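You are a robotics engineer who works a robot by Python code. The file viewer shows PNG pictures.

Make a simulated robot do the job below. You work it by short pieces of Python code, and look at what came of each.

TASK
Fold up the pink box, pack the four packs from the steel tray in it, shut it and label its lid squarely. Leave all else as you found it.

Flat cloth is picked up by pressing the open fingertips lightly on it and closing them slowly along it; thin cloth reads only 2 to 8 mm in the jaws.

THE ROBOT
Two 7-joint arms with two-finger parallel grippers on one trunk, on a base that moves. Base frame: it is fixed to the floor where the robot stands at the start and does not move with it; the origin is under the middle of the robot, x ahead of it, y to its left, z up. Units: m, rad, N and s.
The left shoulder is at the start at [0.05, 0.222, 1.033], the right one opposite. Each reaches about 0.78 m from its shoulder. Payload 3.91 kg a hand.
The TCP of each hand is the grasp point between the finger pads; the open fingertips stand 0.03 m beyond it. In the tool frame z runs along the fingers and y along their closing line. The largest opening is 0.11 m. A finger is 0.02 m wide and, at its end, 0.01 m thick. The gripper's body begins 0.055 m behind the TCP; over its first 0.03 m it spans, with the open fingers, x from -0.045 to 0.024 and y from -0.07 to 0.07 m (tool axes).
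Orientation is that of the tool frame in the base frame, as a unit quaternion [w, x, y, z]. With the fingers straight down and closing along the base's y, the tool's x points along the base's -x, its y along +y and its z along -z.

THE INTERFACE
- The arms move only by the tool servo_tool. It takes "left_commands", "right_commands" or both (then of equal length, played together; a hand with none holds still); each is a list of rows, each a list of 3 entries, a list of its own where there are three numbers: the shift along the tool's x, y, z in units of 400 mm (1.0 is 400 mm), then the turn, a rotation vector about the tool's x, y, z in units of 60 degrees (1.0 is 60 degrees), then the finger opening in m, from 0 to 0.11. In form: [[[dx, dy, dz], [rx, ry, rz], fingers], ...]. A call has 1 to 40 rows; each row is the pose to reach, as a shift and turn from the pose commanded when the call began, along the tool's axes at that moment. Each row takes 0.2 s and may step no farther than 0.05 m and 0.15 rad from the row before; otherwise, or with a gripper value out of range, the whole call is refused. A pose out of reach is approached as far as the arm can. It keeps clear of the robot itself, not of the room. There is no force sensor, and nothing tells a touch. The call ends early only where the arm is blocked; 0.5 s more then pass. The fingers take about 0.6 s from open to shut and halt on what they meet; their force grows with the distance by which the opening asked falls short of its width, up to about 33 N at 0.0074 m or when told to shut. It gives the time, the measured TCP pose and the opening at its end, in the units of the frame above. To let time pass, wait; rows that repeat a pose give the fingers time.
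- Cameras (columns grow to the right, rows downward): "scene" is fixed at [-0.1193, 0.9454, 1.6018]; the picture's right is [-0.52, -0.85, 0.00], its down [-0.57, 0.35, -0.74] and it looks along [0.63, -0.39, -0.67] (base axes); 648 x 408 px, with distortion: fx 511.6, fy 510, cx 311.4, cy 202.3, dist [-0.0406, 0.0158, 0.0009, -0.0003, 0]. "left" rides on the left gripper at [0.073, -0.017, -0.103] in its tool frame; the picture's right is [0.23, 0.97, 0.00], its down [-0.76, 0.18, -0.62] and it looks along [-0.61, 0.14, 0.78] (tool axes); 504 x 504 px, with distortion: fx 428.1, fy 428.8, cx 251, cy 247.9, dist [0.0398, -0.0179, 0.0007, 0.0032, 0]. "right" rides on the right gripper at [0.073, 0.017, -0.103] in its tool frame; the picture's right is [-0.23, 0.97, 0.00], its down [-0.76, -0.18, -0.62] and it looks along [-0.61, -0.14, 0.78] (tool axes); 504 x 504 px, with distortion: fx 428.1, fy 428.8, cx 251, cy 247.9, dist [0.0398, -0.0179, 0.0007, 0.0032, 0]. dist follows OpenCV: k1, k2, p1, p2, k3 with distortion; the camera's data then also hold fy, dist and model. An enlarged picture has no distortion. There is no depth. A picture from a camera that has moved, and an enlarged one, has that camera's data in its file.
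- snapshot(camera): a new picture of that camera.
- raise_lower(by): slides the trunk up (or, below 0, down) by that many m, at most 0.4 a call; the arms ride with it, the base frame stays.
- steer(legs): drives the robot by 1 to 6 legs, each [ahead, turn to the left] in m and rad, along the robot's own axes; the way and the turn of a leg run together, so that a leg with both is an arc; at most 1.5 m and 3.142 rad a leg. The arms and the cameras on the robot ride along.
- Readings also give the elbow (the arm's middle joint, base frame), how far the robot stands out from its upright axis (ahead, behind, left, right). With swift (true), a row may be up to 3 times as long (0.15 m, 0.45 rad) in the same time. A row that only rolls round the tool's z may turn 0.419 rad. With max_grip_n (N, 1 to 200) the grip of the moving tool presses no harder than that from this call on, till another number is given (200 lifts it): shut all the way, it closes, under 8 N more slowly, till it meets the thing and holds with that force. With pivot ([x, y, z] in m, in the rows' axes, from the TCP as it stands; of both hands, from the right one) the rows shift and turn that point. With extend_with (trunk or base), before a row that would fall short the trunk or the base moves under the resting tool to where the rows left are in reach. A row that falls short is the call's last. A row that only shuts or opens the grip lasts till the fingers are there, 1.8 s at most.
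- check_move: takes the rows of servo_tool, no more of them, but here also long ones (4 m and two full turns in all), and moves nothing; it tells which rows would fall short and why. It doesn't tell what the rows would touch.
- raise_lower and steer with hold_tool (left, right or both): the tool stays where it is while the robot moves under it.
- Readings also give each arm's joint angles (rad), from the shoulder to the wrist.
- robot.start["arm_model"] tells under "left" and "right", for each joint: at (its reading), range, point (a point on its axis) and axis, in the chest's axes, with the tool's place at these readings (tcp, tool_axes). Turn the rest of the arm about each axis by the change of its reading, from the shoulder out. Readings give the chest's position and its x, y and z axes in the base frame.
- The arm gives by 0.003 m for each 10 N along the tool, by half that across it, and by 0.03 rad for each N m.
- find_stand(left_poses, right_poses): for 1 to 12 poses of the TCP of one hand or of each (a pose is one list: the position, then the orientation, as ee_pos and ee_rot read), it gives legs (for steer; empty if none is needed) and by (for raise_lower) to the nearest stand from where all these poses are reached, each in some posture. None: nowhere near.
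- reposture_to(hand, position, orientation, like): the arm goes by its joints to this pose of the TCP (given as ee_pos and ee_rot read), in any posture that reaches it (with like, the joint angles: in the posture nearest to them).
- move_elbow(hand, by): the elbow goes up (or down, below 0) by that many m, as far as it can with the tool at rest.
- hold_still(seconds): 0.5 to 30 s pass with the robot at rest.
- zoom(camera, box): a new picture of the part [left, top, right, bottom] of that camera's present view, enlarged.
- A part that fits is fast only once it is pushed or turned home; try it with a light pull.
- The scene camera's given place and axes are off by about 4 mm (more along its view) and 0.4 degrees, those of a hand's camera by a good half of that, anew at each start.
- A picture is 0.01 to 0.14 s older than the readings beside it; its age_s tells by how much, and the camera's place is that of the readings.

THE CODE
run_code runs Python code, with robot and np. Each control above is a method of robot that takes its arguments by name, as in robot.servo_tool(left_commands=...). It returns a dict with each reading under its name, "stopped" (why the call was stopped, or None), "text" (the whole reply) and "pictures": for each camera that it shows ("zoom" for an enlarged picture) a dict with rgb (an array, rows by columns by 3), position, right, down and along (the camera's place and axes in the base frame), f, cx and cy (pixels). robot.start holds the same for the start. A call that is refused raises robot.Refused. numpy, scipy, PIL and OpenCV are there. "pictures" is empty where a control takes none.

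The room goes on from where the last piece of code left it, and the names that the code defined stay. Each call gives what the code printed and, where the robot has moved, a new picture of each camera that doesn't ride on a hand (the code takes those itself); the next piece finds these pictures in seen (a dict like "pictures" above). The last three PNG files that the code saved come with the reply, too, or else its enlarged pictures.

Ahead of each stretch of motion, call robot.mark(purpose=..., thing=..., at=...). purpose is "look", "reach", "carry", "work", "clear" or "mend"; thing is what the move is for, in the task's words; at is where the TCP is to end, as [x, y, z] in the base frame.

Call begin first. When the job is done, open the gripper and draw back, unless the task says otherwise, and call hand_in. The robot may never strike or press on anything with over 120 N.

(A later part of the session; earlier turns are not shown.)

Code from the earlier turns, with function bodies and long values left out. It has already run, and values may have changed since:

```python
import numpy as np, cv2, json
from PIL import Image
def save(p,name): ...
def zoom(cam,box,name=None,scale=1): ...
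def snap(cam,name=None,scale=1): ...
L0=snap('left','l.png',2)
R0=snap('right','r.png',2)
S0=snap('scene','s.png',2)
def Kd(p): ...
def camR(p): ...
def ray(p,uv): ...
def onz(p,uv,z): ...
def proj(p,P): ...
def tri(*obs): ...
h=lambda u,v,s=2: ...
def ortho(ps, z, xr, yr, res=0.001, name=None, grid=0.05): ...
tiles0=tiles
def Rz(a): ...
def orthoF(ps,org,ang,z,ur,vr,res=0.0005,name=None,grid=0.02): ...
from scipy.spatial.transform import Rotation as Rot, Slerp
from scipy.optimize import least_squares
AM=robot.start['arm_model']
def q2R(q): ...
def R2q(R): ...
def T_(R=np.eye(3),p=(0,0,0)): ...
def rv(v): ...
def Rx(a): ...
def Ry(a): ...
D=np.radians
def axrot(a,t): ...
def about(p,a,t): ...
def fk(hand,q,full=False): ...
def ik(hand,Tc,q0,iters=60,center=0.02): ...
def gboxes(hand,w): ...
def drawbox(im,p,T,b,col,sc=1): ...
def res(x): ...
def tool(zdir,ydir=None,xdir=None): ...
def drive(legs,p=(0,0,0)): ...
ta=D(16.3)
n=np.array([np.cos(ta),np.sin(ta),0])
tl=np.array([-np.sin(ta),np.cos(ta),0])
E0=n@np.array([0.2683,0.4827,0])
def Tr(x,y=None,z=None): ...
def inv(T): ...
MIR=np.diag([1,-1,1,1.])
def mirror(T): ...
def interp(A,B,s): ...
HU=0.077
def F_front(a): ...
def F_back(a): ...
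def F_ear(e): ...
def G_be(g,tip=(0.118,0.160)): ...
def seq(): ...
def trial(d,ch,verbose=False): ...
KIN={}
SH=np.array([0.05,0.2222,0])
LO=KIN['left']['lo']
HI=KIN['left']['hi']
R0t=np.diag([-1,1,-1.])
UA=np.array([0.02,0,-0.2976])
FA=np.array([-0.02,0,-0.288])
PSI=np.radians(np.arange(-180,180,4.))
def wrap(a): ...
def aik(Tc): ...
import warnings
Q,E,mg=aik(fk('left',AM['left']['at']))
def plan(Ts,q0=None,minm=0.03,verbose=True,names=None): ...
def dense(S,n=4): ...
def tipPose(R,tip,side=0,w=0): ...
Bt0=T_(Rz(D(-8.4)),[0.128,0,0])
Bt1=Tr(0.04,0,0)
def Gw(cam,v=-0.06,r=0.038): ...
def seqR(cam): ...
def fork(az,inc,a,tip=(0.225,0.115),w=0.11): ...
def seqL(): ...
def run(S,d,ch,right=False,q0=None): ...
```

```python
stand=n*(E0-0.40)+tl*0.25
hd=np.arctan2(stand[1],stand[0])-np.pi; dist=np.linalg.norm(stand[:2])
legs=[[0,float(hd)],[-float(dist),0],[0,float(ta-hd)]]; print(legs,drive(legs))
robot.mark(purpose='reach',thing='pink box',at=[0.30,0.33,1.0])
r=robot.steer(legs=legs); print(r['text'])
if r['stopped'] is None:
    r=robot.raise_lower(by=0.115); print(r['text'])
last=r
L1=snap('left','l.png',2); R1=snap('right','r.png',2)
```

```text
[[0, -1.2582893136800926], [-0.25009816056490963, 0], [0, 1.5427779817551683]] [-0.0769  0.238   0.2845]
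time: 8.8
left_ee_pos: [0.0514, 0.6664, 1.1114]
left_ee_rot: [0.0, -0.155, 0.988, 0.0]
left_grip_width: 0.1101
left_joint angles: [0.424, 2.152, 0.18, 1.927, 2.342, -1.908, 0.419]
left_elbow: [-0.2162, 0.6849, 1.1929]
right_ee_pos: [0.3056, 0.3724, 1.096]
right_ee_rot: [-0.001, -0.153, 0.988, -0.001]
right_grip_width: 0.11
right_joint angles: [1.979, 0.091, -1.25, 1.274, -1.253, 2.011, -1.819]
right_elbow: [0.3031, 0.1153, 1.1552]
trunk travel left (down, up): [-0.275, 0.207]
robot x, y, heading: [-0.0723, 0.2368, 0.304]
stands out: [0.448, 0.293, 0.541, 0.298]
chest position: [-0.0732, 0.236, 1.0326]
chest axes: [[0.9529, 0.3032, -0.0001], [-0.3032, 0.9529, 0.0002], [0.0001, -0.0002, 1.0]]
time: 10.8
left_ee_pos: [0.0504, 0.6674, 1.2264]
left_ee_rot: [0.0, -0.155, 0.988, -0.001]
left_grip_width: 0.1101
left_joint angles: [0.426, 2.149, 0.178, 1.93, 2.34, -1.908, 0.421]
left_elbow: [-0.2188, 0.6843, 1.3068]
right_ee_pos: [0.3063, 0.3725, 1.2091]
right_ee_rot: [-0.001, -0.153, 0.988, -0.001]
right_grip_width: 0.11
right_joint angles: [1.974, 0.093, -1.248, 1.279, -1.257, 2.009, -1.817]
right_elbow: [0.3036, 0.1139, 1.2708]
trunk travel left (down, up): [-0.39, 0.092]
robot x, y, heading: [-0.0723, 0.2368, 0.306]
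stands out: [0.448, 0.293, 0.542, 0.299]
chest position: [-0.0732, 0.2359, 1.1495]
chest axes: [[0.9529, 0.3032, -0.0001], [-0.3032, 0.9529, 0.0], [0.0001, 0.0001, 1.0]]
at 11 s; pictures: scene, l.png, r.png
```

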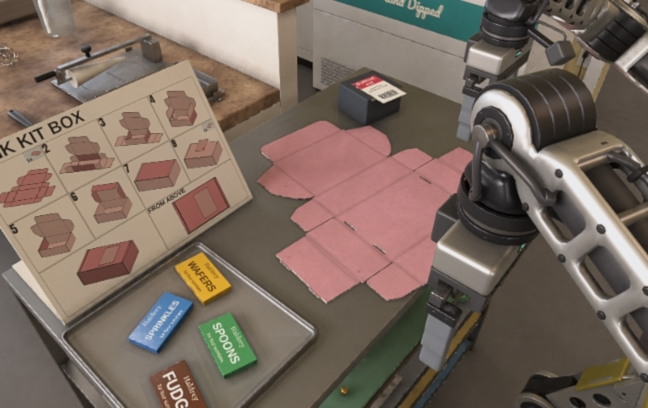

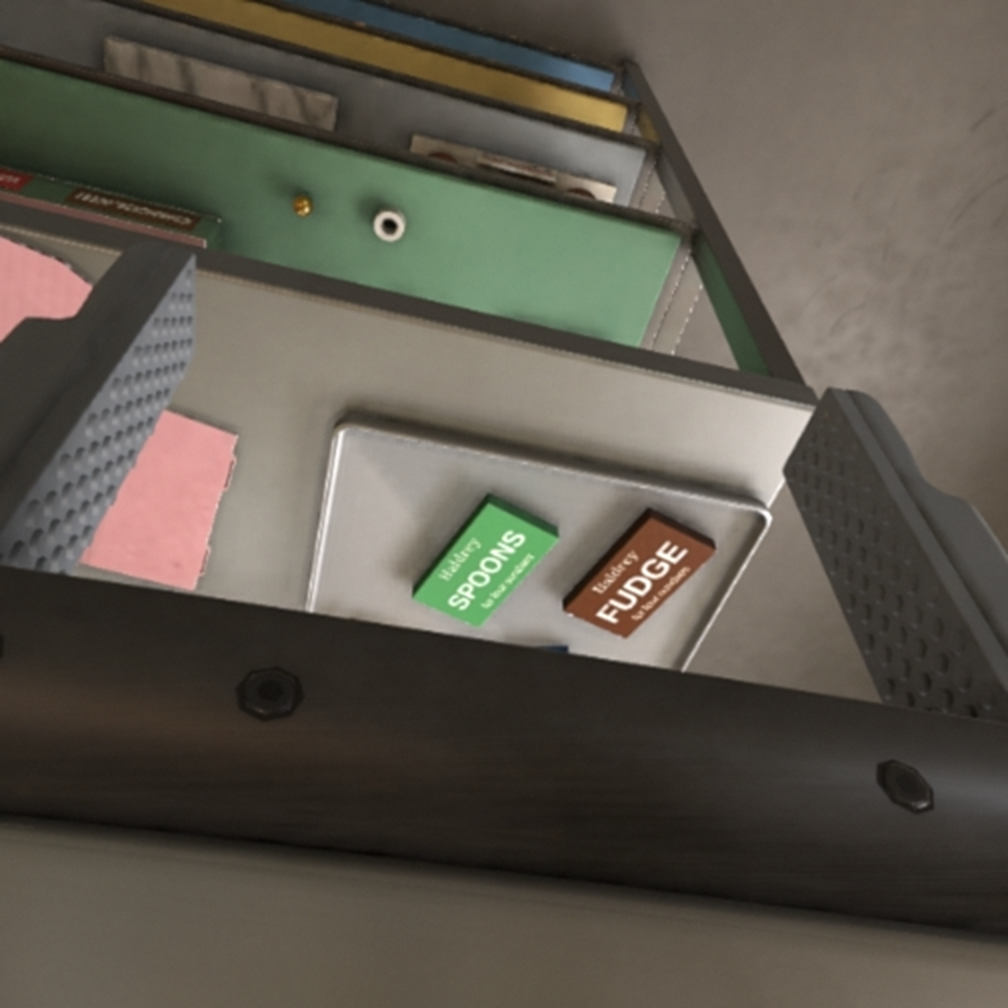

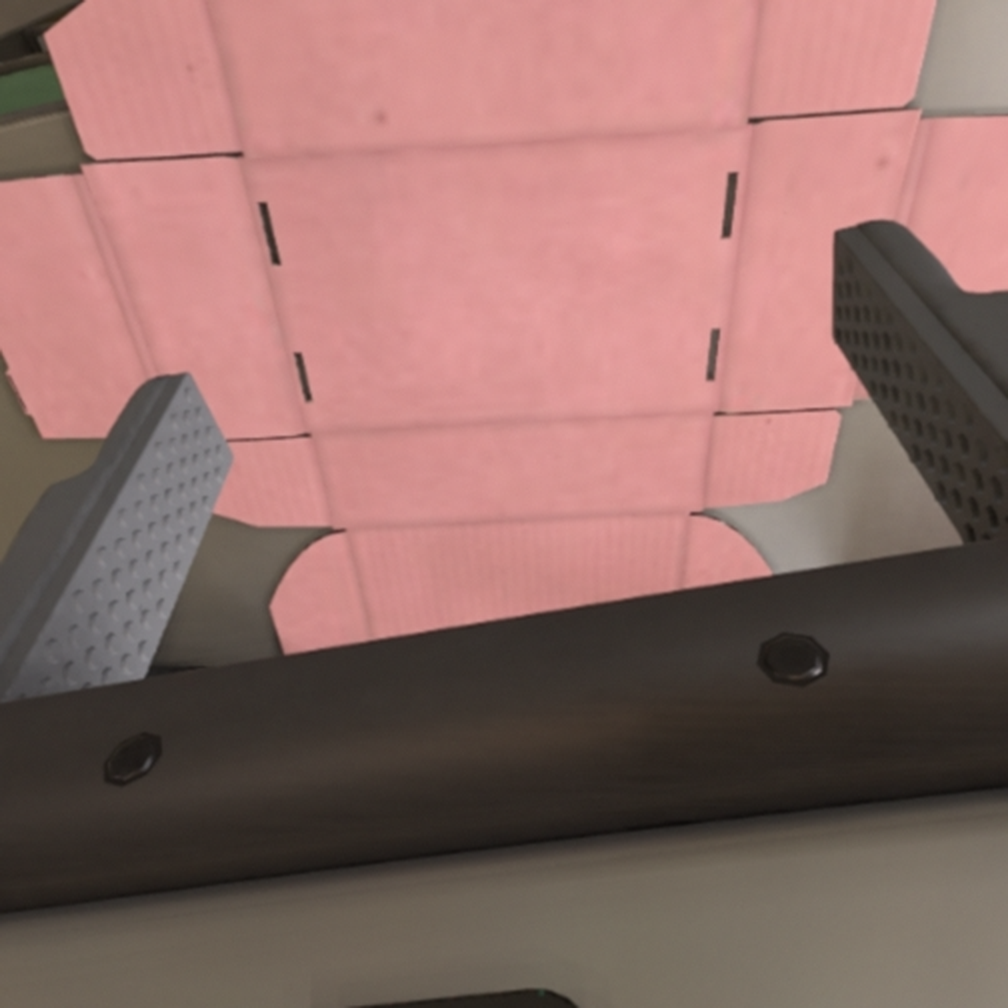

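```python
tilesR1=[R1]
for x0 in range(0,400,120):
    for y0 in (0,100,200):
        tilesR1.append(zoom('right',[x0,y0,min(x0+150,504),y0+150]))
tilesL1=[L1]+[zoom('left',[x0,y0,x0+150,y0+150]) for x0 in (0,130,260) for y0 in (90,200)]
fz={}
fz['La']=zoom('left',[50,110,140,200]); fz['Lb']=zoom('left',[370,175,460,265])
fz['Ra']=zoom('right',[55,165,145,255]); fz['Rb']=zoom('right',[385,95,475,185])
ims=[]
for k,p in fz.items():
    hnd='left' if k[0]=='L' else 'right'
    T=T_(q2R(last[hnd+'_ee_rot']),last[hnd+'_ee_pos']); im=p['rgb'].copy()
    for sx in (-1,1):
        for sy in (-1,1):
            uv=proj(p,(T@[sx*.01,sy*.055,.03,1])[:3])[0]
            if 0<uv[0]<504 and 0<uv[1]<504: cv2.circle(im,(int(round(uv[0])),int(round(uv[1]))),3,(0,255,0),1); print(k,sx,sy,uv,p['f'])
    ims.append(im)
Image.fromarray(np.vstack([np.hstack(ims[:2]),np.hstack(ims[2:])])).save('a.png')
orthoF(tilesR1,(0.430,0.386),np.radians(7.9),0.891,(-0.16,0.26),(-0.3,0.3),0.0005,'o.png');
```

```text
La -1 -1 [251.1737 351.0917] 2409.9
La 1 -1 [252.9953  45.3942] 2409.9
Lb -1 1 [114.1832 310.5559] 2414.2
Lb 1 1 [247.5528  61.3308] 2414.2
Ra -1 -1 [348.6611 356.7796] 2405.5
Ra 1 -1 [217.6431 109.1613] 2405.5
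Rb -1 1 [153.3925 418.4891] 2418.6
Rb 1 1 [153.3067 112.6838] 2418.6
at 11 s; pictures: a.png, o.png
```

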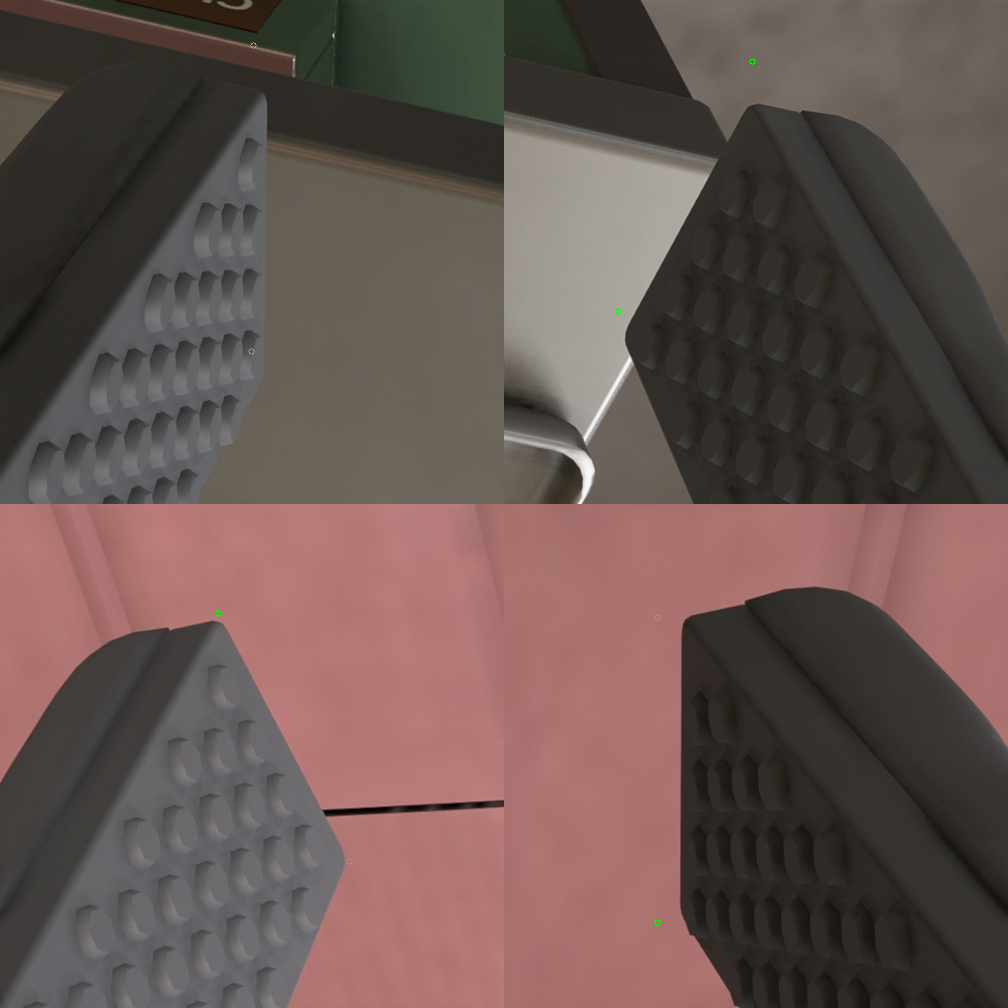

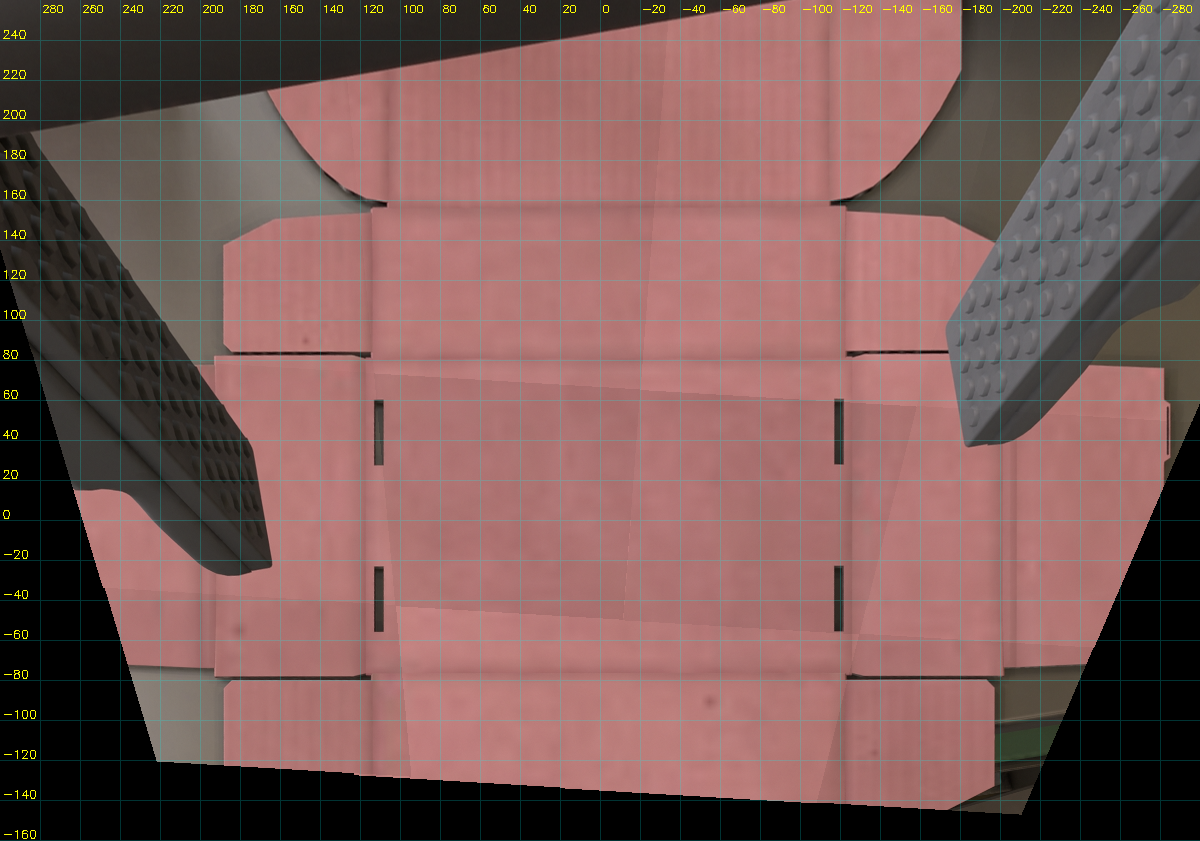

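```python
def pinkmap(im):
    im=im.astype(np.float32)+1; return np.clip(((im[...,0]-im[...,1])/im[...,0]-0.10)/0.16,0,1)*np.clip((im[...,0]-50)/90,0,1)
org=(0.430,0.386);ang=D(7.9);ur=(-0.2,0.4);vr=(-0.3,0.3);rs=0.00025
views={'S':(tiles0,S0,'scene'),'L0':([L0],L0,'left'),'R0':([R0],R0,'right'),'R1':(tilesR1,R1,'right'),'L1':(tilesL1,L1,'left')}
OM={k:pinkmap(orthoF(v[0],org,ang,0.891,ur,vr,rs,None,0)) for k,v in views.items()}
feats={'sLF':(-40,111,22),'sLB':(42,112,22),'sRF':(-40,-114,22),'sRB':(42,-113,22),'notch':(-146,0,16),'eFLtip':(-135,184,16),'eBLtip':(138,186,14),'cBL':(80,190,12),'cFL':(-78,190,12),'cFR':(-78,-191,12),'hL':(152,116,12),'hR':(152,-114,12),'eBR':(147,-164,12),
 'tLF':(-68,270,14),'tLB':(70,270,14),'tRB':(70,-269,14),'tRF':(-55,-272,12),'tRF2':(-25,-272,12),'wR':(220,-171,14)}
use={'L0':['sLF','sLB','sRB','notch','eFLtip','cFL','cBL'],'R1':['sLF','sLB','sRB','eBLtip','cFL','cFR','hL','hR','tRB'],'L1':['tLF','tLB','eFLtip'],'R0':['tRF']}
def px(u,v): return int(round((ur[1]-u/1000)/rs)),int(round((vr[1]-v/1000)/rs))
obs=[]
def uv2w(u,v): return Rz(ang)@np.array([u/1000,v/1000,0])+[org[0],org[1],0.891]
for k,fs in use.items():
    for f in fs:
        u,v,s=feats[f]; r0,c0=px(u,v); s=int(s/1000/rs); m=56
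        t=OM['S'][r0-s:r0+s,c0-s:c0+s]; ra,ca=max(r0-s-m,0),max(c0-s-m,0)
        M=cv2.matchTemplate(OM[k][ra:r0+s+m,ca:c0+s+m],t,cv2.TM_CCOEFF_NORMED); _,sc_,_,(x,y)=cv2.minMaxLoc(M)
        du=-(ra+y-(r0-s))*rs*1000; dv=-(ca+x-(c0-s))*rs*1000
        print(k,f,'%.2f'%sc_,du,dv)
        if sc_>0.7: obs.append((k,f,uv2w(u+du,v+dv)))
for f in set(o[1] for o in obs): obs.append(('S',f,uv2w(*feats[f][:2])))
```

```text
L0 sLF 0.94 4.75 1.25
L0 sLB 0.93 6.0 0.25
L0 sRB 0.96 6.0 -5.75
L0 notch 1.00 2.5 -0.5
L0 eFLtip 1.00 3.2500000000000004 3.5
L0 cFL 0.84 3.2500000000000004 4.25
L0 cBL 0.93 6.75 1.75
R1 sLF 0.98 0.25 -0.25
R1 sLB 0.99 1.75 -0.75
R1 sRB 0.97 1.75 -6.0
R1 eBLtip 1.00 2.75 0.0
R1 cFL 0.98 0.0 1.0
R1 cFR 0.99 -0.5 -6.75
R1 hL 0.99 3.2500000000000004 -2.5
R1 hR 1.00 4.500000000000001 -7.75
R1 tRB 1.00 3.0 -11.0
L1 tLF 1.00 6.500000000000001 -4.0
L1 tLB 1.00 7.5 -4.75
L1 eFLtip 0.95 1.0 -14.0
R0 tRF 0.97 -1.25 0.0
at 11 s; pictures: none, as the robot has not moved
```

```python
obs=[o for o in obs if not(o[0]=='L1' and o[1]=='eFLtip')]
CAL={'scene':np.zeros(6),'left':np.zeros(6),'right':np.zeros(6)}
REFCAM={'scene':S0,'left':L0,'right':R0}
def corr(p,cam,c=None,Rref=None,extra=None):
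    """corrected copy of picture p. c: shift and turn in the full camera's axes; Rref: the full camera's axes for a zoom"""
    c=CAL[cam] if c is None else c
    Rf=camR(p) if Rref is None else Rref
    dR=rv(Rf.T@c[3:]); dp=Rf.T@c[:3]
    if extra is not None: dR=rv(extra[3:])@dR; dp=dp+extra[:3]
    q=dict(p); q['position']=np.array(p['position'])+dp
    for k in ('right','down','along'): q[k]=dR@np.array(p[k])
    return q
fl=sorted(set(o[1] for o in obs)); vk=['L0','R0','R1','L1']
tipobs=[('La','left',-1,[(266,90),(265,382)]),('Lb','left',1,[(246,101),(119,341)]),('Ra','right',-1,[(221,115),(346,354)]),('Rb','right',1,[(178,113),(177,411)])]
MOUNT={'left':np.array([0.073,-0.017,-0.103]),'right':np.array([0.073,0.017,-0.103])}
def BA(x,show=False):
    c={'scene':x[0:6],'left':x[6:12],'right':x[12:18]}; z=x[18]; hw=x[19]; ex={k:x[20+6*i:26+6*i] for i,k in enumerate(vk)}; P=x[44:].reshape(-1,2)
    R=[c['scene']/[.003,.003,.006,.005,.005,.005],c['left']/[.002,.002,.003,.003,.003,.003],c['right']/[.002,.002,.003,.003,.003,.003],[(hw-.0097)/.0005]]
    for k in vk: R.append(ex[k]/[.0005,.0005,.0005,.0015,.0015,.0015])
    for k,f,W in obs:
        p=views[k][1]; cam=views[k][2]; uv=proj(p,W)[0]; q=corr(p,cam,c[cam],None,ex.get(k))
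        e=onz(q,uv,z)[:2]-P[fl.index(f)]; R.append(e/0.0005)
        if show: print(k,f,(e*1000).round(1))
    for k,hnd,sy,uvs in tipobs:
        T=T_(q2R(last[hnd+'_ee_rot']),last[hnd+'_ee_pos']); q=corr(fz[k],hnd,c[hnd],camR(L1 if hnd=='left' else R1))
        e=proj(q,[(T@[sx*hw,sy*.055,.03,1])[:3] for sx in (1,-1)])-np.array(uvs); R.append(e.ravel()/10)
        if show: print(k,e.ravel().round(1))
    return np.concatenate(R)
x0=np.r_[np.zeros(18),0.891,0.0097,np.zeros(24),np.array([uv2w(*feats[f][:2])[:2] for f in fl]).ravel()]
s=least_squares(BA,x0,x_scale=0.001); BA(s.x,True); x=s.x
cov=np.linalg.inv(s.jac.T@s.jac); sd=np.sqrt(np.diag(cov))
print(x[:18].reshape(3,6),x[18:20],sd[18],s.cost); print(sd[:18].reshape(3,6))
CAL={'scene':x[0:6].copy(),'left':x[6:12].copy(),'right':x[12:18].copy()}; ZB=x[18]
PW={f:x[44:].reshape(-1,2)[i] for i,f in enumerate(fl)}; print(PW)
```

```text
L0 sLF [0.2 0. ]
L0 sLB [-0.1 -0.3]
L0 sRB [ 0.  -0.2]
L0 notch [0.1 0.2]
L0 eFLtip [ 0.2 -0.1]
L0 cFL [-0.6  0.5]
L0 cBL [-0.  -0.1]
R1 sLF [-0.1  0.1]
R1 sLB [0.1 0.3]
R1 sRB [-0.1  0.1]
R1 eBLtip [-0.2  0.2]
R1 cFL [ 0.4 -0.3]
R1 cFR [-0.   0.2]
R1 hL [-0.1 -0.3]
R1 hR [ 0.1 -0.3]
R1 tRB [ 0.1 -0. ]
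L1 tLF [ 0.2 -0.1]
L1 tLB [-0.1  0. ]
R0 tRF [-0.1 -0.1]
S hL [0.1 0.3]
S eFLtip [-0.2  0.1]
S sLB [ 0. -0.]
S tRF [0.1 0.1]
S notch [-0.1 -0.2]
S cBL [0.  0.1]
S cFL [ 0.2 -0.3]
S tRB [-0.1  0. ]
S tLB [ 0.1 -0. ]
S eBLtip [ 0.2 -0.2]
S hR [-0.1  0.3]
S tLF [-0.2  0.1]
S sRB [0.1 0. ]
S sLF [-0.  -0.1]
S cFR [ 0.  -0.2]
La [-0.6  0.5 -2.4 -0.7]
Lb [ 3.1 -0.6  1.3 -3.5]
Ra [ 1.2 -1.2  3.7  1.2]
Rb [-3.7 -0.1 -4.3  0.4]
[[-0.0005  0.0015  0.004   0.007   0.0065  0.0007]
 [-0.0006 -0.0022 -0.0006 -0.001   0.0004 -0.0003]
 [-0.001   0.      0.0015  0.0012  0.0017  0.0011]] [0.8998 0.0097] 0.001195191981864688 8.930757189338168
[[0.0018 0.0019 0.0026 0.0018 0.0019 0.0016]
 [0.0005 0.0005 0.0007 0.0021 0.0022 0.0018]
 [0.0005 0.0005 0.0007 0.0023 0.0023 0.0018]]
{'cBL': array([0.4794, 0.5804]), 'cFL': array([0.324 , 0.5603]), 'cFR': array([0.3759, 0.1839]), 'eBLtip': array([0.5368, 0.5842]), 'eFLtip': array([0.2693, 0.5467]), 'hL': array([0.5603, 0.5165]), 'hR': array([0.5924, 0.2893]), 'notch': array([0.2832, 0.3642]), 'sLB': array([0.4527, 0.4988]), 'sLF': array([0.3723, 0.4873]), 'sRB': array([0.4835, 0.2764]), 'tLB': array([0.4585, 0.6579]), 'tLF': array([0.3234, 0.6399]), 'tRB': array([0.5328, 0.1252]), 'tRF': array([0.4097, 0.1062])}
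at 11 s; pictures: none, as the robot has not moved
```

```python
_ref={}
def snap(cam,name=None,scale=1):
    z=robot.snapshot(camera=cam)['pictures'][cam]; _ref[cam]=camR(z)
    if name: Image.fromarray(z['rgb']).resize((int(z['rgb'].shape[1]*scale),int(z['rgb'].shape[0]*scale)),Image.LANCZOS).save(name)
    q=corr(z,cam); q['raw']=z; q['cam']=cam; return q
def zoom(cam,box,name=None,scale=1):
    Rf=camR(robot.snapshot(camera=cam)['pictures'][cam]) if cam!='scene' else camR(S0)
    z=robot.zoom(camera=cam,box=[int(b) for b in box])['pictures']['zoom']
    if name: Image.fromarray(z['rgb']).resize((int(z['rgb'].shape[1]*scale),int(z['rgb'].shape[0]*scale)),Image.LANCZOS).save(name)
    q=corr(z,cam,None,Rf); q['raw']=z; q['Rf']=Rf; q['cam']=cam; return q
tS=[corr(p,'scene',None,camR(S0)) for p in tiles0]; tR1=[corr(p,'right',None,camR(R1)) for p in tilesR1]; tL1=[corr(p,'left',None,camR(L1)) for p in tilesL1]
cL0=corr(L0,'left'); cR0=corr(R0,'right')
a1=np.arctan2(*(PW['sLB']-PW['sRB'])[::-1])-np.pi/2; print(np.degrees(a1))
ang0=D(7.85); org0=np.array([0.4275,0.3818])
o=orthoF(tS,org0,ang0,ZB,(-0.2,0.4),(-0.3,0.3),0.00025,None,0); pm=pinkmap(o)
def edges(line):
    b=line>0.5; return np.nonzero(b[1:]!=b[:-1])[0]+0.5
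for u in (-110,-40,0,42,110,152,240,320): print('u',u,(300-edges(pm[int((400-u)*4)])/4).round(1))
for v in (0,60,-60,112,-112,150,-150,230,-230): print('v',v,(400-edges(pm[:,int((300-v)*4)])/4).round(1))
orthoF(tS,org0,ang0,ZB,(-0.1,0.17),(0.06,0.29),0.00025,'a.png',0.01);
for p,uvs in ((cL0,[(1005,188),(775,205)]),(cR0,[(228,272),(440,135),(650,5)]),(tL1[0],[(200,272),(500,335),(810,405)])):
    for u in uvs:
        P=onz(p,h(*u),ZB-0.002); print(P,n@P,tl@P)
```

```text
7.886870386945069
u -110 [ 187.9 -188.6]
u -40 [ 272.9  272.1  271.4  114.1  109.6 -110.4 -114.4 -135.1 -200.4 -273.9]
u 0 [ 269.9 -198.1 -264.9 -270.6]
u 42 [ 272.9  272.1  271.4  114.4  109.6 -110.1 -114.1 -267.6]
u 110 [ 188.1 -188.6]
u 152 [ 109.6 -107.4]
u 240 [ 266.9  265.4  262.9  171.9 -171.6]
u 320 [ 279.6  276.4  267.6  267.4  245.1  243.1  240.1  103.4 -102.9]
v 0 [ 369.1 -138.6]
v 60 [ 368.9 -149.4]
v -60 [ 369.4 -149.4]
v 112 [ 293.4  154.1  151.4   57.1   25.6  -24.4  -55.6 -149.6]
v -112 [ 293.6  154.6  151.4   57.1   25.9  -23.9  -55.4  -67.1  -76.6 -149.6]
v 150 [ 280.1  181.1  146.9   80.6   79.1  -77.9  -79.4 -145.4]
v -150 [ 280.4  181.9  147.4   80.9   79.6  -32.6  -65.6  -77.4  -78.9 -145.1]
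v 230 [387.6  73.6 -72.6]
v -230 [ 74.4  22.6 -25.1 -71.9]
[0.2402 0.5559 0.8978] 0.38658523597705385 0.4661463387607787
[0.2639 0.4781 0.8978] 0.3874565714894193 0.38484531646849296
[ 0.4352 -0.0966  0.8978] 0.39057866305704675 -0.2149093064148218
[ 0.4068 -0.0078  0.8978] 0.38825249614437596 -0.1216632819490408
[0.3856 0.0643 0.8978] 0.38813108215375586 -0.04645730811026779
[0.232  0.586  0.8978] 0.3871856589405513 0.49732970504923446
[0.1818 0.7415 0.8978] 0.3826200708357282 0.660715700665941
[0.1279 0.9217 0.8978] 0.381461844658036 0.8487250701787431
at 11 s; pictures: a.png
```

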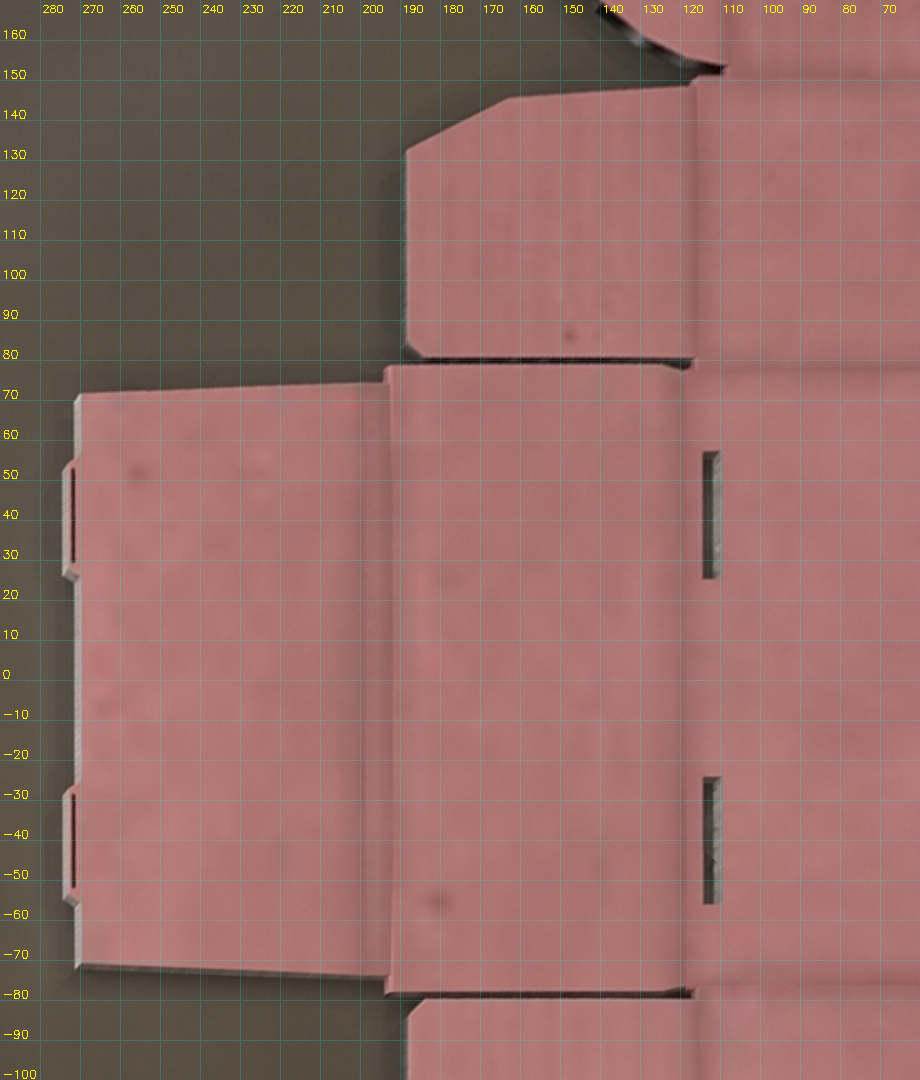

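```python
org0=np.array([0.4275,0.3818])+(Rz(ang0)@[0.00075,-0.0002,0])[:2]
TH=0.003; ZT=ZB-TH; HU=0.0767; EV=0.116
Ttab=T_(Rz(D(16.4)),n*0.3875+tl*0.25+[0,0,ZT])
B0=T_(Rz(ang0),[org0[0],org0[1],ZB]); print(inv(Ttab)@B0)
def meas(hnd,r=None):
    r=r or last; return T_(q2R(r[hnd+'_ee_rot']),r[hnd+'_ee_pos'])
def chest(r=None):
    r=r or last; A=np.array(r['chest axes']); 
    return T_(Rz(np.arctan2(abs(A[0,1])*np.sign(r['robot x, y, heading'][2]),A[0,0])),r['chest position'])
CMD={k:meas(k) for k in ('left','right')}; GW={'left':0.11,'right':0.11}
def rows(hnd,P):
    C=inv(CMD[hnd]); out=[]
    for T,w in P:
        Dl=C@T; out.append([(Dl[:3,3]/0.4).tolist(),(Rot.from_matrix(Dl[:3,:3]).as_rotvec()/D(60)).tolist(),float(np.clip(w,0,0.11))])
    return out
def dpose(A,B): return np.linalg.norm(A[:3,3]-B[:3,3]),np.linalg.norm(Rot.from_matrix(A[:3,:3].T@B[:3,:3]).as_rotvec())
def resample(fine,vl=0.04,va=0.13,N=None,ease=True):
    """fine: list of (T,w) from the start on; returns rows with limited steps and soft ends"""
    c=[0]
    for (A,wa),(B,wb) in zip(fine[:-1],fine[1:]):
        dl,da=dpose(A,B); c.append(c[-1]+max(dl/vl,da/va,abs(wa-wb)/0.035,1e-6))
    c=np.array(c); n_=N or int(np.ceil(c[-1]+(1.0 if ease else 0)))
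    n_=max(n_,1); wts=np.ones(n_)
    if ease and n_>=3: wts[0]=wts[-1]=0.5
    s=np.cumsum(wts)/wts.sum()*c[-1]; out=[]
    for x in s:
        i=min(np.searchsorted(c,x,side='right')-1,len(c)-2); f=min((x-c[i])/(c[i+1]-c[i]),1)
        out.append((interp(fine[i][0],fine[i+1][0],f),fine[i][1]*(1-f)+fine[i+1][1]*f))
    return out
def through(hnd,keys,blend=0.3,start=None):
    """polyline of poses with rounded corners"""
    K=[start or (CMD[hnd],GW[hnd])]+list(keys); fine=[K[0]]
    mix=lambda a,b,s:(interp(a[0],b[0],s),a[1]*(1-s)+b[1]*s)
    for i in range(1,len(K)-1):
        a=mix(K[i],K[i-1],blend); b=mix(K[i],K[i+1],blend)
        for s in np.linspace(0,1,9): fine.append(mix(mix(a,K[i],s),mix(K[i],b,s),s))
    fine.append(K[-1]); return fine
def curve(f,n_=40): return [f(s) for s in np.linspace(0,1,n_+1)]
def pad(a,b):
    if a and b:
        m=max(len(a),len(b)); a=a+[a[-1]]*(m-len(a)); b=b+[b[-1]]*(m-len(b))
    return a,b
def check(L=None,R=None):
    L,R=pad(L,R); kw={}
    if L: kw['left_commands']=rows('left',L[:40])
    if R: kw['right_commands']=rows('right',R[:40])
    r=robot.check_move(**kw); print(r['text']); return r
LOG=[]
def go(L=None,R=None,quiet=False,**kw):
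    global last
    L,R=pad(L,R); N=len(L or R)
    for i in range(0,N,40):
        k=dict(kw)
        if L: k['left_commands']=rows('left',L[i:i+40])
        if R: k['right_commands']=rows('right',R[i:i+40])
        r=robot.servo_tool(**k); last=r
        for hnd,P in (('left',L),('right',R)):
            if P: CMD[hnd],GW[hnd]=P[i:i+40][-1]
        LOG.append(r)
        if r['stopped']:
            print('STOPPED',r['stopped']); print(r['text']); break
    extra=[l for l in r['text'].split('\n') if l.split(':')[0] not in r or l.startswith('stopped')]
    if extra: print('TEXT:',extra)
    if not quiet: status([k for k,P in (('left',L),('right',R)) if P])
    return r
def status(hs=('left','right')):
    for hnd in hs:
        M=meas(hnd); C=CMD[hnd]
        print(hnd,'t=%.1f'%last['time'],'err mm (table axes)',(Ttab[:3,:3].T@(M[:3,3]-C[:3,3])*1000).round(1),'rot deg',np.degrees(Ttab[:3,:3].T@Rot.from_matrix(M[:3,:3]@C[:3,:3].T).as_rotvec()).round(1),'w',last[hnd+'_grip_width'],'q',np.array(last[hnd+'_joint angles']).round(2),'chest z',last['chest position'][2])
def feas(hnd,P,q0='cur',every=3):
    C=inv(chest()); Ts=[C@T for T,w in P]
    if hnd=='right': Ts=[mirror(T) for T in Ts]
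    return plan(Ts,q0=np.array(last[hnd+'_joint angles']) if isinstance(q0,str) else q0,names=[str(i) if (i%every==0 or i==len(Ts)-1) else '' for i in range(len(Ts))])
def F_front(a): return about([-HU,0,0],[0,1,0],a)
def F_back(a): return about([HU,0,0],[0,-1,0],a)
def F_ear(e): return about([0,EV,0],[1,0,0],e)
B1=Ttab@Tr(0.04,0,TH)
def Gw(cam,v=-0.06,r=0.038): return tipPose(tool([1,0,0],xdir=[0,cam,0]),[-HU-r,v,-TH/2])
for cam in (1,-1):
    Rr=(B0@F_front(D(35))@Gw(cam))[:3,:3]
    pre=B0@F_front(D(35))@Gw(cam)@Tr(0,0,-0.06)
    P=resample(through('right',[(pre,0.045)]))
    print('cam',cam,len(P)); feas('right',P,every=5); check(R=P)
```

```text
[[ 0.9889  0.1487  0.      0.1307]
 [-0.1487  0.9889  0.     -0.0041]
 [ 0.      0.      1.      0.003 ]
 [ 0.      0.      0.      1.    ]]
cam 1 16
        0 [ 1.95  0.13 -1.24  1.36 -1.27  1.97 -1.73] mg 0.04 jump 0.00 elb [0.32 0.24 0.12]
        5 [ 1.86  0.38 -1.34  1.98 -1.55  1.63 -0.93] mg 0.37 jump 0.17 elb [0.32 0.32 0.09]
       10 [ 1.89  0.36 -1.66  2.36 -2.02  1.61  0.05] mg 0.15 jump 0.21 elb [0.32 0.31 0.09]
       15 [ 1.78  0.05 -1.98  2.38 -2.28  1.94  0.94] mg 0.07 jump 0.21 elb [0.34 0.22 0.05]
every row is in reach
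cam -1 14
        0 [ 2.02  0.12 -1.35  1.33 -1.21  1.95 -1.86] mg 0.06 jump 0.00 elb [0.32 0.24 0.13]
        5 [ 2.08  0.17 -1.6   1.84 -1.42  1.77 -2.07] mg 0.24 jump 0.10 elb [0.31 0.25 0.14]
       10 [ 2.    0.08 -1.84  2.25 -1.88  1.75 -2.1 ] mg 0.26 jump 0.10 elb [0.32 0.23 0.12]
       13 [ 1.89 -0.01 -2.04  2.38 -2.21  1.84 -2.11] mg 0.13 jump 0.13 elb [0.34 0.2  0.09]
every row is in reach
at 11 s; pictures: scene
```

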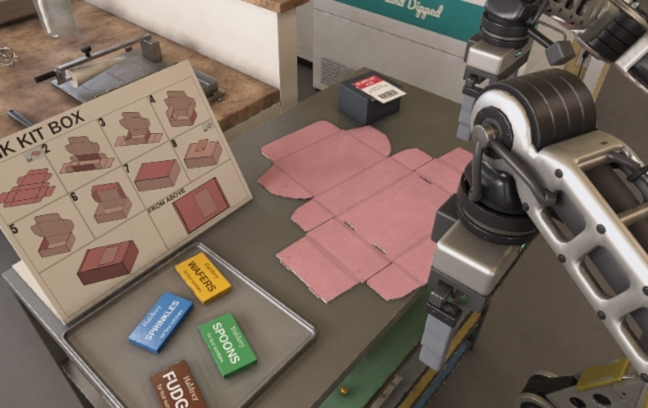

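```python
SV=0.120; RIM1=0.193; RIM2=0.1995; LH=0.151; TK=0.299; WV=0.108
def mm(l): return np.array([[a/1000,b/1000,0] for a,b in l])
POLY=dict(floor=mm([(-76.7,-120),(76.7,-120),(76.7,120),(-76.7,120)]),
 front=mm([(-76.7,-116),(-150.2,-116),(-150.2,116),(-76.7,116)]),
 back=mm([(76.7,-116),(151,-116),(151,116),(76.7,116)]),
 lid=mm([(151,-108),(299,-108),(299,108),(151,108)]),
 tuck=mm([(299,-104),(350,-104),(363,-97),(368.5,-84),(368.5,84),(363,97),(350,104),(299,104)]),
 wing=mm([(153,108),(156,120),(168,139),(181,150),(217,171.8),(272,171.8),(294,108)]),
 eb=mm([(80,116),(80,184),(84,188.3),(132,188.3),(145,163),(148,116)]),
 ef=mm([(-80,116),(-80,184),(-84,188.3),(-132,188.3),(-145,163),(-148,116)]),
 outer=mm([(-78.5,120),(78.5,120),(78.5,193),(-78.5,193)]),
 rim=mm([(-74.3,193),(74.3,193),(74.3,199.5),(-74.3,199.5)]),
 inner=mm([(-74.3,199.5),(74.3,199.5),(71.5,270),(-71.5,270)]))
ST=dict(front=0,back=0,lid=0,tuck=0,wingL=0,wingR=0,ebL=0,ebR=0,efL=0,efR=0,outerL=0,outerR=0,rimL=0,rimR=0,innerL=0,innerR=0)
def hu(u,a): return about([u,0,0],[0,-1,0],D(a))
def hv(v,a): return about([0,v,0],[1,0,0],D(a))
def frames(B,s):
    F={'floor':B,'front':B@F_front(D(s['front'])),'back':B@F_back(D(s['back']))}
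    F['lid']=F['back']@hu(LH,s['lid']); F['tuck']=F['lid']@hu(TK,s['tuck'])
    for k,M in (('L',np.eye(4)),('R',MIR)):
        F['wing'+k]=F['lid']@M@hv(WV,s['wing'+k]); F['eb'+k]=F['back']@M@hv(EV,s['eb'+k]); F['ef'+k]=F['front']@M@hv(EV,s['ef'+k])
        F['outer'+k]=B@M@hv(SV,s['outer'+k]); F['rim'+k]=F['outer'+k]@hv(RIM1,s['rim'+k]); F['inner'+k]=F['rim'+k]@hv(RIM2,s['inner'+k])
    return F
def ap(T,P): return np.atleast_2d(P)@T[:3,:3].T+T[:3,3]
def polyof(k): return POLY[k[:-1] if k[-1] in 'LR' else k]
def overlay(p,B,s,name=None,sc=2,hands=False,only=None):
    im=cv2.resize(p['rgb'],None,fx=sc,fy=sc,interpolation=cv2.INTER_CUBIC)
    for k,F in frames(B,s).items():
        if only and k not in only: continue
        P=ap(F,polyof(k)); P=np.vstack([np.linspace(a,b,8) for a,b in zip(P,np.roll(P,-1,0))])
        uv=(proj(p,P)+.5)*sc-.5
        for a,b in zip(uv[:-1],uv[1:]):
            if a[0]>-5000 and b[0]>-5000: cv2.line(im,tuple(np.round(a*8).astype(int).tolist()),tuple(np.round(b*8).astype(int).tolist()),(0,255,255),1,cv2.LINE_AA,3)
    if hands:
        for hnd in ('left','right'):
            for b in gboxes(hnd,last[hnd+'_grip_width'])[:4]: drawbox(im,p,meas(hnd),b,(0,255,0),sc)
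    if name: Image.fromarray(im).save(name)
    return im
def gboxes(hand,w):
    s=-1 if hand=='left' else 1; B=[]
    for sg in (1,-1):
        B.append(('tip%+d'%sg,(-.01,.01),tuple(sorted((sg*w/2,sg*(w/2+.010)))),(0.005,.03)))
        B.append(('fing%+d'%sg,(-.011,.011),tuple(sorted((sg*w/2,sg*(w/2+.015)))),(-.055,0.005)))
    y=max(.062,w/2+.015)
    B+=[('rail',(-.024,.024),(-y,y),(-.078,-.055)),('body',(-.024,.024),(-.06,.06),(-.11,-.078)),('motor',(-.045,0),(-.025,.025),(-.11,-.06)),
        ('flange',(-.036,.036),(-.036,.036),(-.15,-.11)),('wrist',(-.045,.045),(-.045,.045),(-.235,-.15)),('cam',(.065,.1),(s*.019-.018,s*.019+.018),(-.135,-.098)),('camarm',(.03,.07),(-.015,.025) if s>0 else (-.025,.015),(-.135,-.115))]
    return B
def panelpts(k,step=0.004):
    P=polyof(k)[:,:2]; lo,hi=P.min(0),P.max(0)
    G=np.stack(np.meshgrid(np.arange(lo[0],hi[0],step),np.arange(lo[1],hi[1],step)),-1).reshape(-1,2)
    G=np.array([g for g in G if cv2.pointPolygonTest((P*1000).astype(np.float32),(float(g[0]*1000),float(g[1]*1000)),False)>=0]).reshape(-1,2)
    G=np.vstack([G]+[np.linspace(a,b,int(np.linalg.norm(a-b)/0.002)+2) for a,b in zip(P,np.roll(P,-1,0))])
    return np.c_[G,np.full(len(G),-TH/2)]
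PP={k:panelpts(k) for k in frames(np.eye(4),ST)}
def boxdist(Pl,b):
    lo=np.array([b[1][0],b[2][0],b[3][0]]);hi=np.array([b[1][1],b[2][1],b[3][1]]); d=np.maximum(lo-Pl,Pl-hi)
    return (np.linalg.norm(np.maximum(d,0),axis=1)+np.minimum(d.max(1),0)).min()
def boxpts(b,k=4): return np.stack(np.meshgrid(*[np.linspace(*b[i],k) for i in (1,2,3)]),-1).reshape(-1,3)
def clear(hnd,T,w,B,s,thr=0.008):
    out=[];Ti=inv(T); gb=gboxes(hnd,w)
    for k,F in frames(B,s).items():
        Pl=ap(Ti@F,PP[k])
        for b in gb:
            d=boxdist(Pl,b)-TH/2
            if d<thr: out.append('%s/%s %.0f'%(b[0],k,d*1000))
    for b in gb:
        P=ap(inv(Ttab)@T,boxpts(b,8)); d=boxdist(P,('t',(0,.58),(-.47,.62),(-.03,0)))
        if d<thr: out.append('%s/TABLE %.0f'%(b[0],d*1000))
    return out
def hh(TL,wl,TR,wr):
    return min(boxdist(ap(inv(TL)@TR,boxpts(b,6)),a) for a in gboxes('left',wl) for b in gboxes('right',wr))
VP=-0.075; RP=0.042; PIT=55
Rp=(F_front(D(90-PIT))@Gw(1))[:3,:3]; print(Rp)
def scoop(a,W):   # upper pad's end on the wall's top at radius RP
    tip=ap(F_front(D(a)),[-HU-RP,VP,0])[0]
    return (B0@tipPose(Rp,tip,1 if Rp[2,1]>0 else -1,W),W)
preR=(scoop(0,0.044)[0]@Tr(0,0,-0.035),0.044)
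PR=resample(through('right',[(Tr(0,0,0.05)@preR[0]@Tr(0,0,-0.0),0.044),preR],0.45))
print(clear('right',*preR,B0,ST,0.02),clear('right',*scoop(0,0.044),B0,ST,0.02))
def forkR(az,inc): 
    z=np.array([np.cos(D(az))*np.cos(D(inc)),-np.sin(D(az))*np.cos(D(inc)),-np.sin(D(inc))]); return tool(z,ydir=[0,0,-1])
print(forkR(72,20))
hovL=(Ttab@tipPose(forkR(72,25),[0.20,0.225,0.13]),0.11)
PL=resample(through('left',[hovL]))
feas('right',PR,every=5); feas('left',PL,every=4); check(PL,PR)
```

```text
[[ 0.      0.5736  0.8192]
 [ 1.      0.      0.    ]
 [ 0.      0.8192 -0.5736]]
[] ['tip+1/front 0', 'fing+1/front 14', 'tip+1/TABLE 3']
[[-0.9511 -0.1057  0.2904]
 [-0.309   0.3253 -0.8937]
 [-0.     -0.9397 -0.342 ]]
        0 [ 1.95  0.13 -1.25  1.36 -1.27  1.97 -1.73] mg 0.04 jump 0.00 elb [0.32 0.24 0.12]
        5 [ 1.87  0.4  -1.35  1.99 -1.53  1.63 -0.94] mg 0.38 jump 0.17 elb [0.32 0.32 0.09]
       10 [ 1.84  0.4  -1.62  2.39 -2.04  1.64  0.  ] mg 0.12 jump 0.20 elb [0.32 0.32 0.07]
       15 [ 1.71  0.04 -2.11  2.39 -2.39  1.93  1.01] mg 0.07 jump 0.23 elb [0.35 0.22 0.03]
       16 [ 1.69  0.01 -2.18  2.36 -2.42  1.91  1.06] mg 0.10 jump 0.07 elb [0.35 0.21 0.02]
        0 [ 0.37  2.11  0.21  1.92  2.34 -1.87  0.46] mg 0.14 jump 0.00 elb [0.01 0.48 0.15]
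        4 [ 1.3   1.19 -0.62  1.75  1.96 -1.93  0.82] mg 0.08 jump 1.29 elb [ 0.17  0.49 -0.02]
        8 [ 1.11  0.97 -0.67  1.43  1.95 -1.51  0.63] mg 0.50 jump 0.12 elb [ 0.22  0.46 -0.07]
       11 [ 1.04  0.71 -0.58  1.08  1.94 -1.4   0.43] mg 0.61 jump 0.15 elb [ 0.26  0.41 -0.1 ]
left hand would fall short: row 11, 12, 13, 14, 15, 16, 17 (row 11: joint 1, 5 at its end (1 is at the shoulder); short by 0.033 m and 0.087 rad; another posture of the arm reaches the last pose; with extend_with the robot looks for a place from which the rows are in reach)
at 11 s; pictures: scene
```

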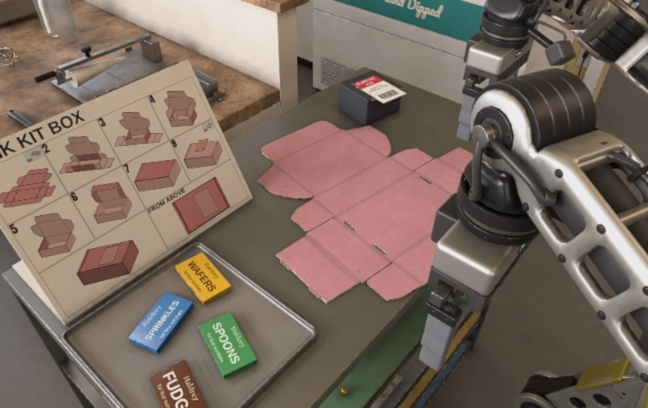

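```python
def repost(hnd,T,like):
    global last
    r=robot.reposture_to(hand=hnd,position=T[:3,3].tolist(),orientation=R2q(T[:3,:3]),like=list(map(float,like))); last=r; LOG.append(r)
    if r['stopped']: print('STOPPED',r['text'])
    CMD[hnd]=T.copy(); status([hnd]); return r
def mark(p,thing,T): robot.mark(purpose=p,thing=thing,at=[round(float(a),4) for a in T[:3,3]])
qL=np.array([1.04,0.71,-0.58,1.08,1.94,-1.4,0.43]); q0=np.array(last['left_joint angles'])
for s in np.linspace(0,1,6): print((inv(Ttab)@chest()@fk('left',q0*(1-s)+qL*s))[:3,3])
mark('reach','pink box',hovL[0]); repost('left',hovL[0],qL)
mark('reach','pink box',preR[0]); go(R=PR)
print(last['text'])
Lp=snap('left','l.png',2); Rq=snap('right'); overlay(Rq,B0,ST,'r.png',2,True);
```

```text
[-0.1503  0.3766  0.3305]
[-0.0971  0.4149  0.3072]
[-0.031   0.4332  0.2672]
[0.0462 0.4156 0.2183]
[0.1251 0.3539 0.1731]
[0.1904 0.2518 0.1416]
left t=14.1 err mm (table axes) [ 0.4 -1.2 -1.3] rot deg [ 0.1 -0.   0.2] w 0.1101 q [ 1.05  0.72 -0.61  1.08  1.96 -1.38  0.43] chest z 1.149
right t=17.9 err mm (table axes) [-0.4 -0.5  0.5] rot deg [ 0.2 -0.3  0.1] w 0.0439 q [ 1.82 -0.08 -2.24  2.37 -2.33  1.81  1.17] chest z 1.1463
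time: 17.9
left_ee_pos: [0.4146, 0.6423, 1.0391]
left_ee_rot: [0.16, -0.251, 0.806, -0.512]
left_grip_width: 0.1101
left_joint angles: [1.058, 0.723, -0.613, 1.087, 1.963, -1.379, 0.436]
left_elbow: [0.0496, 0.7052, 1.0461]
right_ee_pos: [0.2554, 0.2816, 0.9195]
right_ee_rot: [0.303, 0.582, 0.668, 0.351]
right_grip_width: 0.0439
right_joint angles: [1.82, -0.075, -2.236, 2.374, -2.328, 1.806, 1.171]
right_elbow: [0.306, 0.1631, 1.2065]
right joints allow a turn about the tool's z of: [2.094, -1.571]
trunk travel left (down, up): [-0.39, 0.092]
robot x, y, heading: [-0.0723, 0.2368, 0.306]
stands out: [0.618, 0.293, 0.482, 0.293]
chest position: [-0.0738, 0.2355, 1.1463]
chest axes: [[0.9529, 0.3032, 0.0], [-0.3032, 0.9529, 0.0001], [0.0, -0.0001, 1.0]]
at 18 s; pictures: scene, l.png, r.png
```

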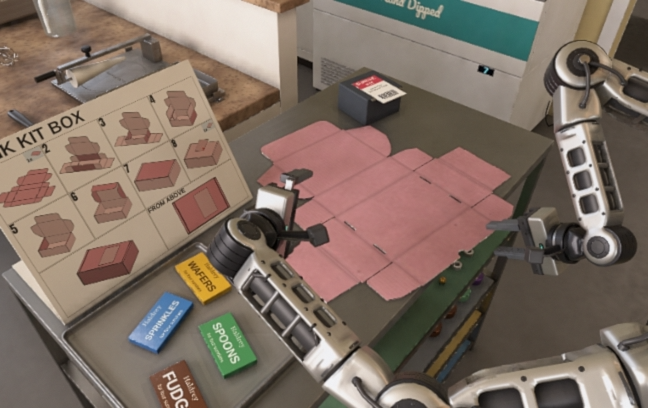

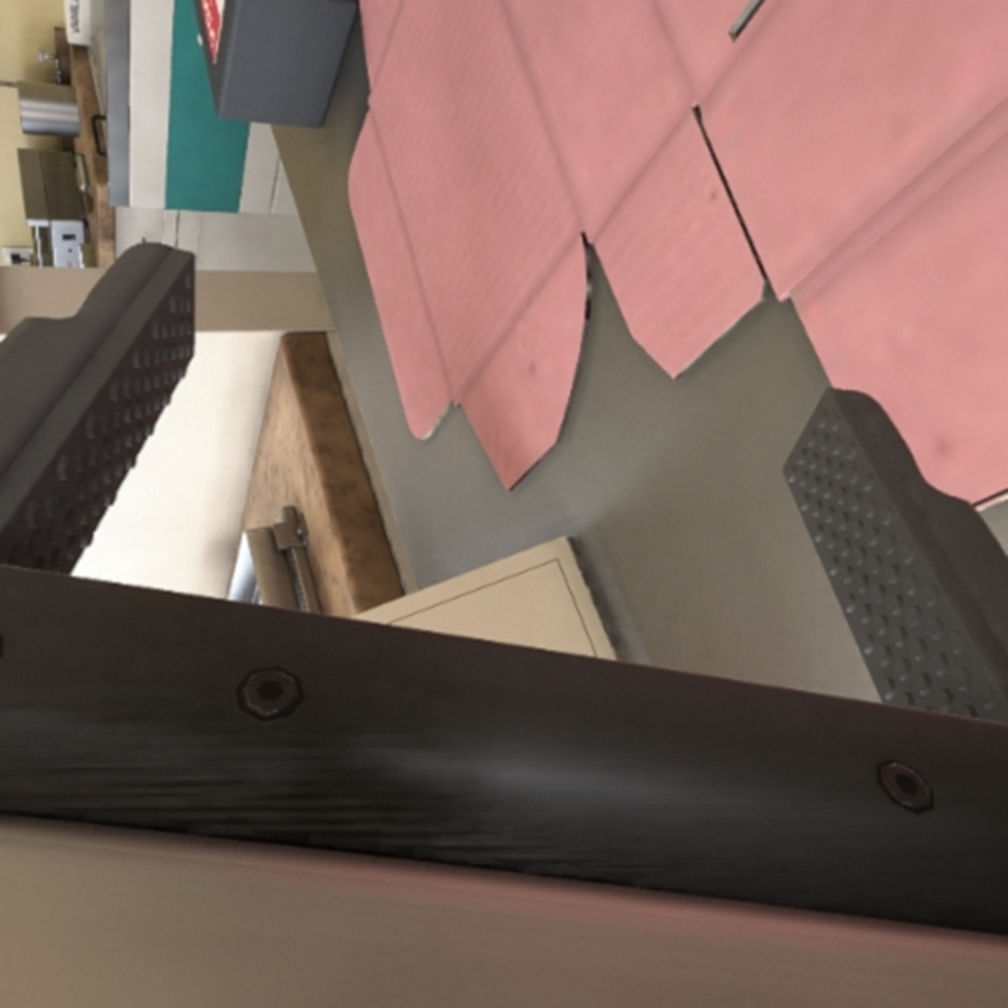

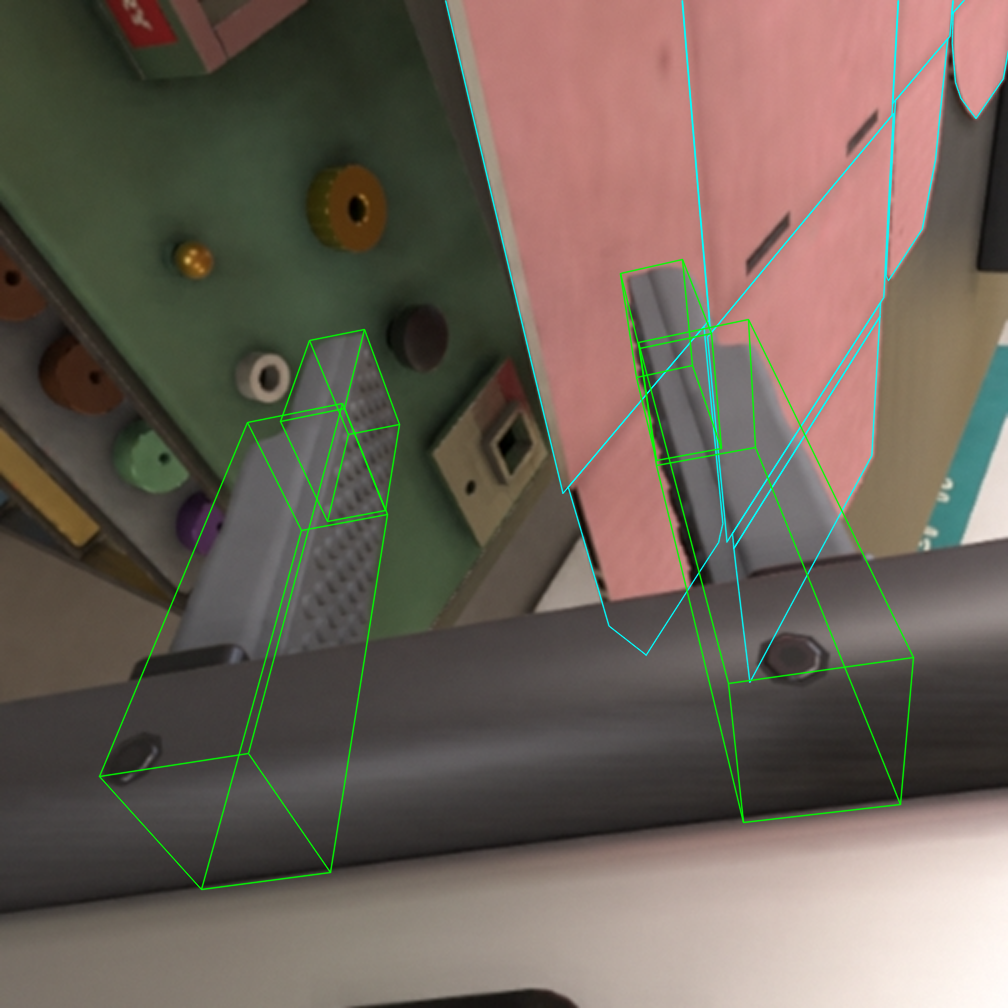

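```python
za=zoom('right',[200,0,504,304]); zb=zoom('left',[170,0,440,270])
overlay(za,B0,ST,'a.png',2.2); overlay(zb,B0,ST,'b.png',2.2);
```

```text
at 18 s; pictures: a.png, b.png
```

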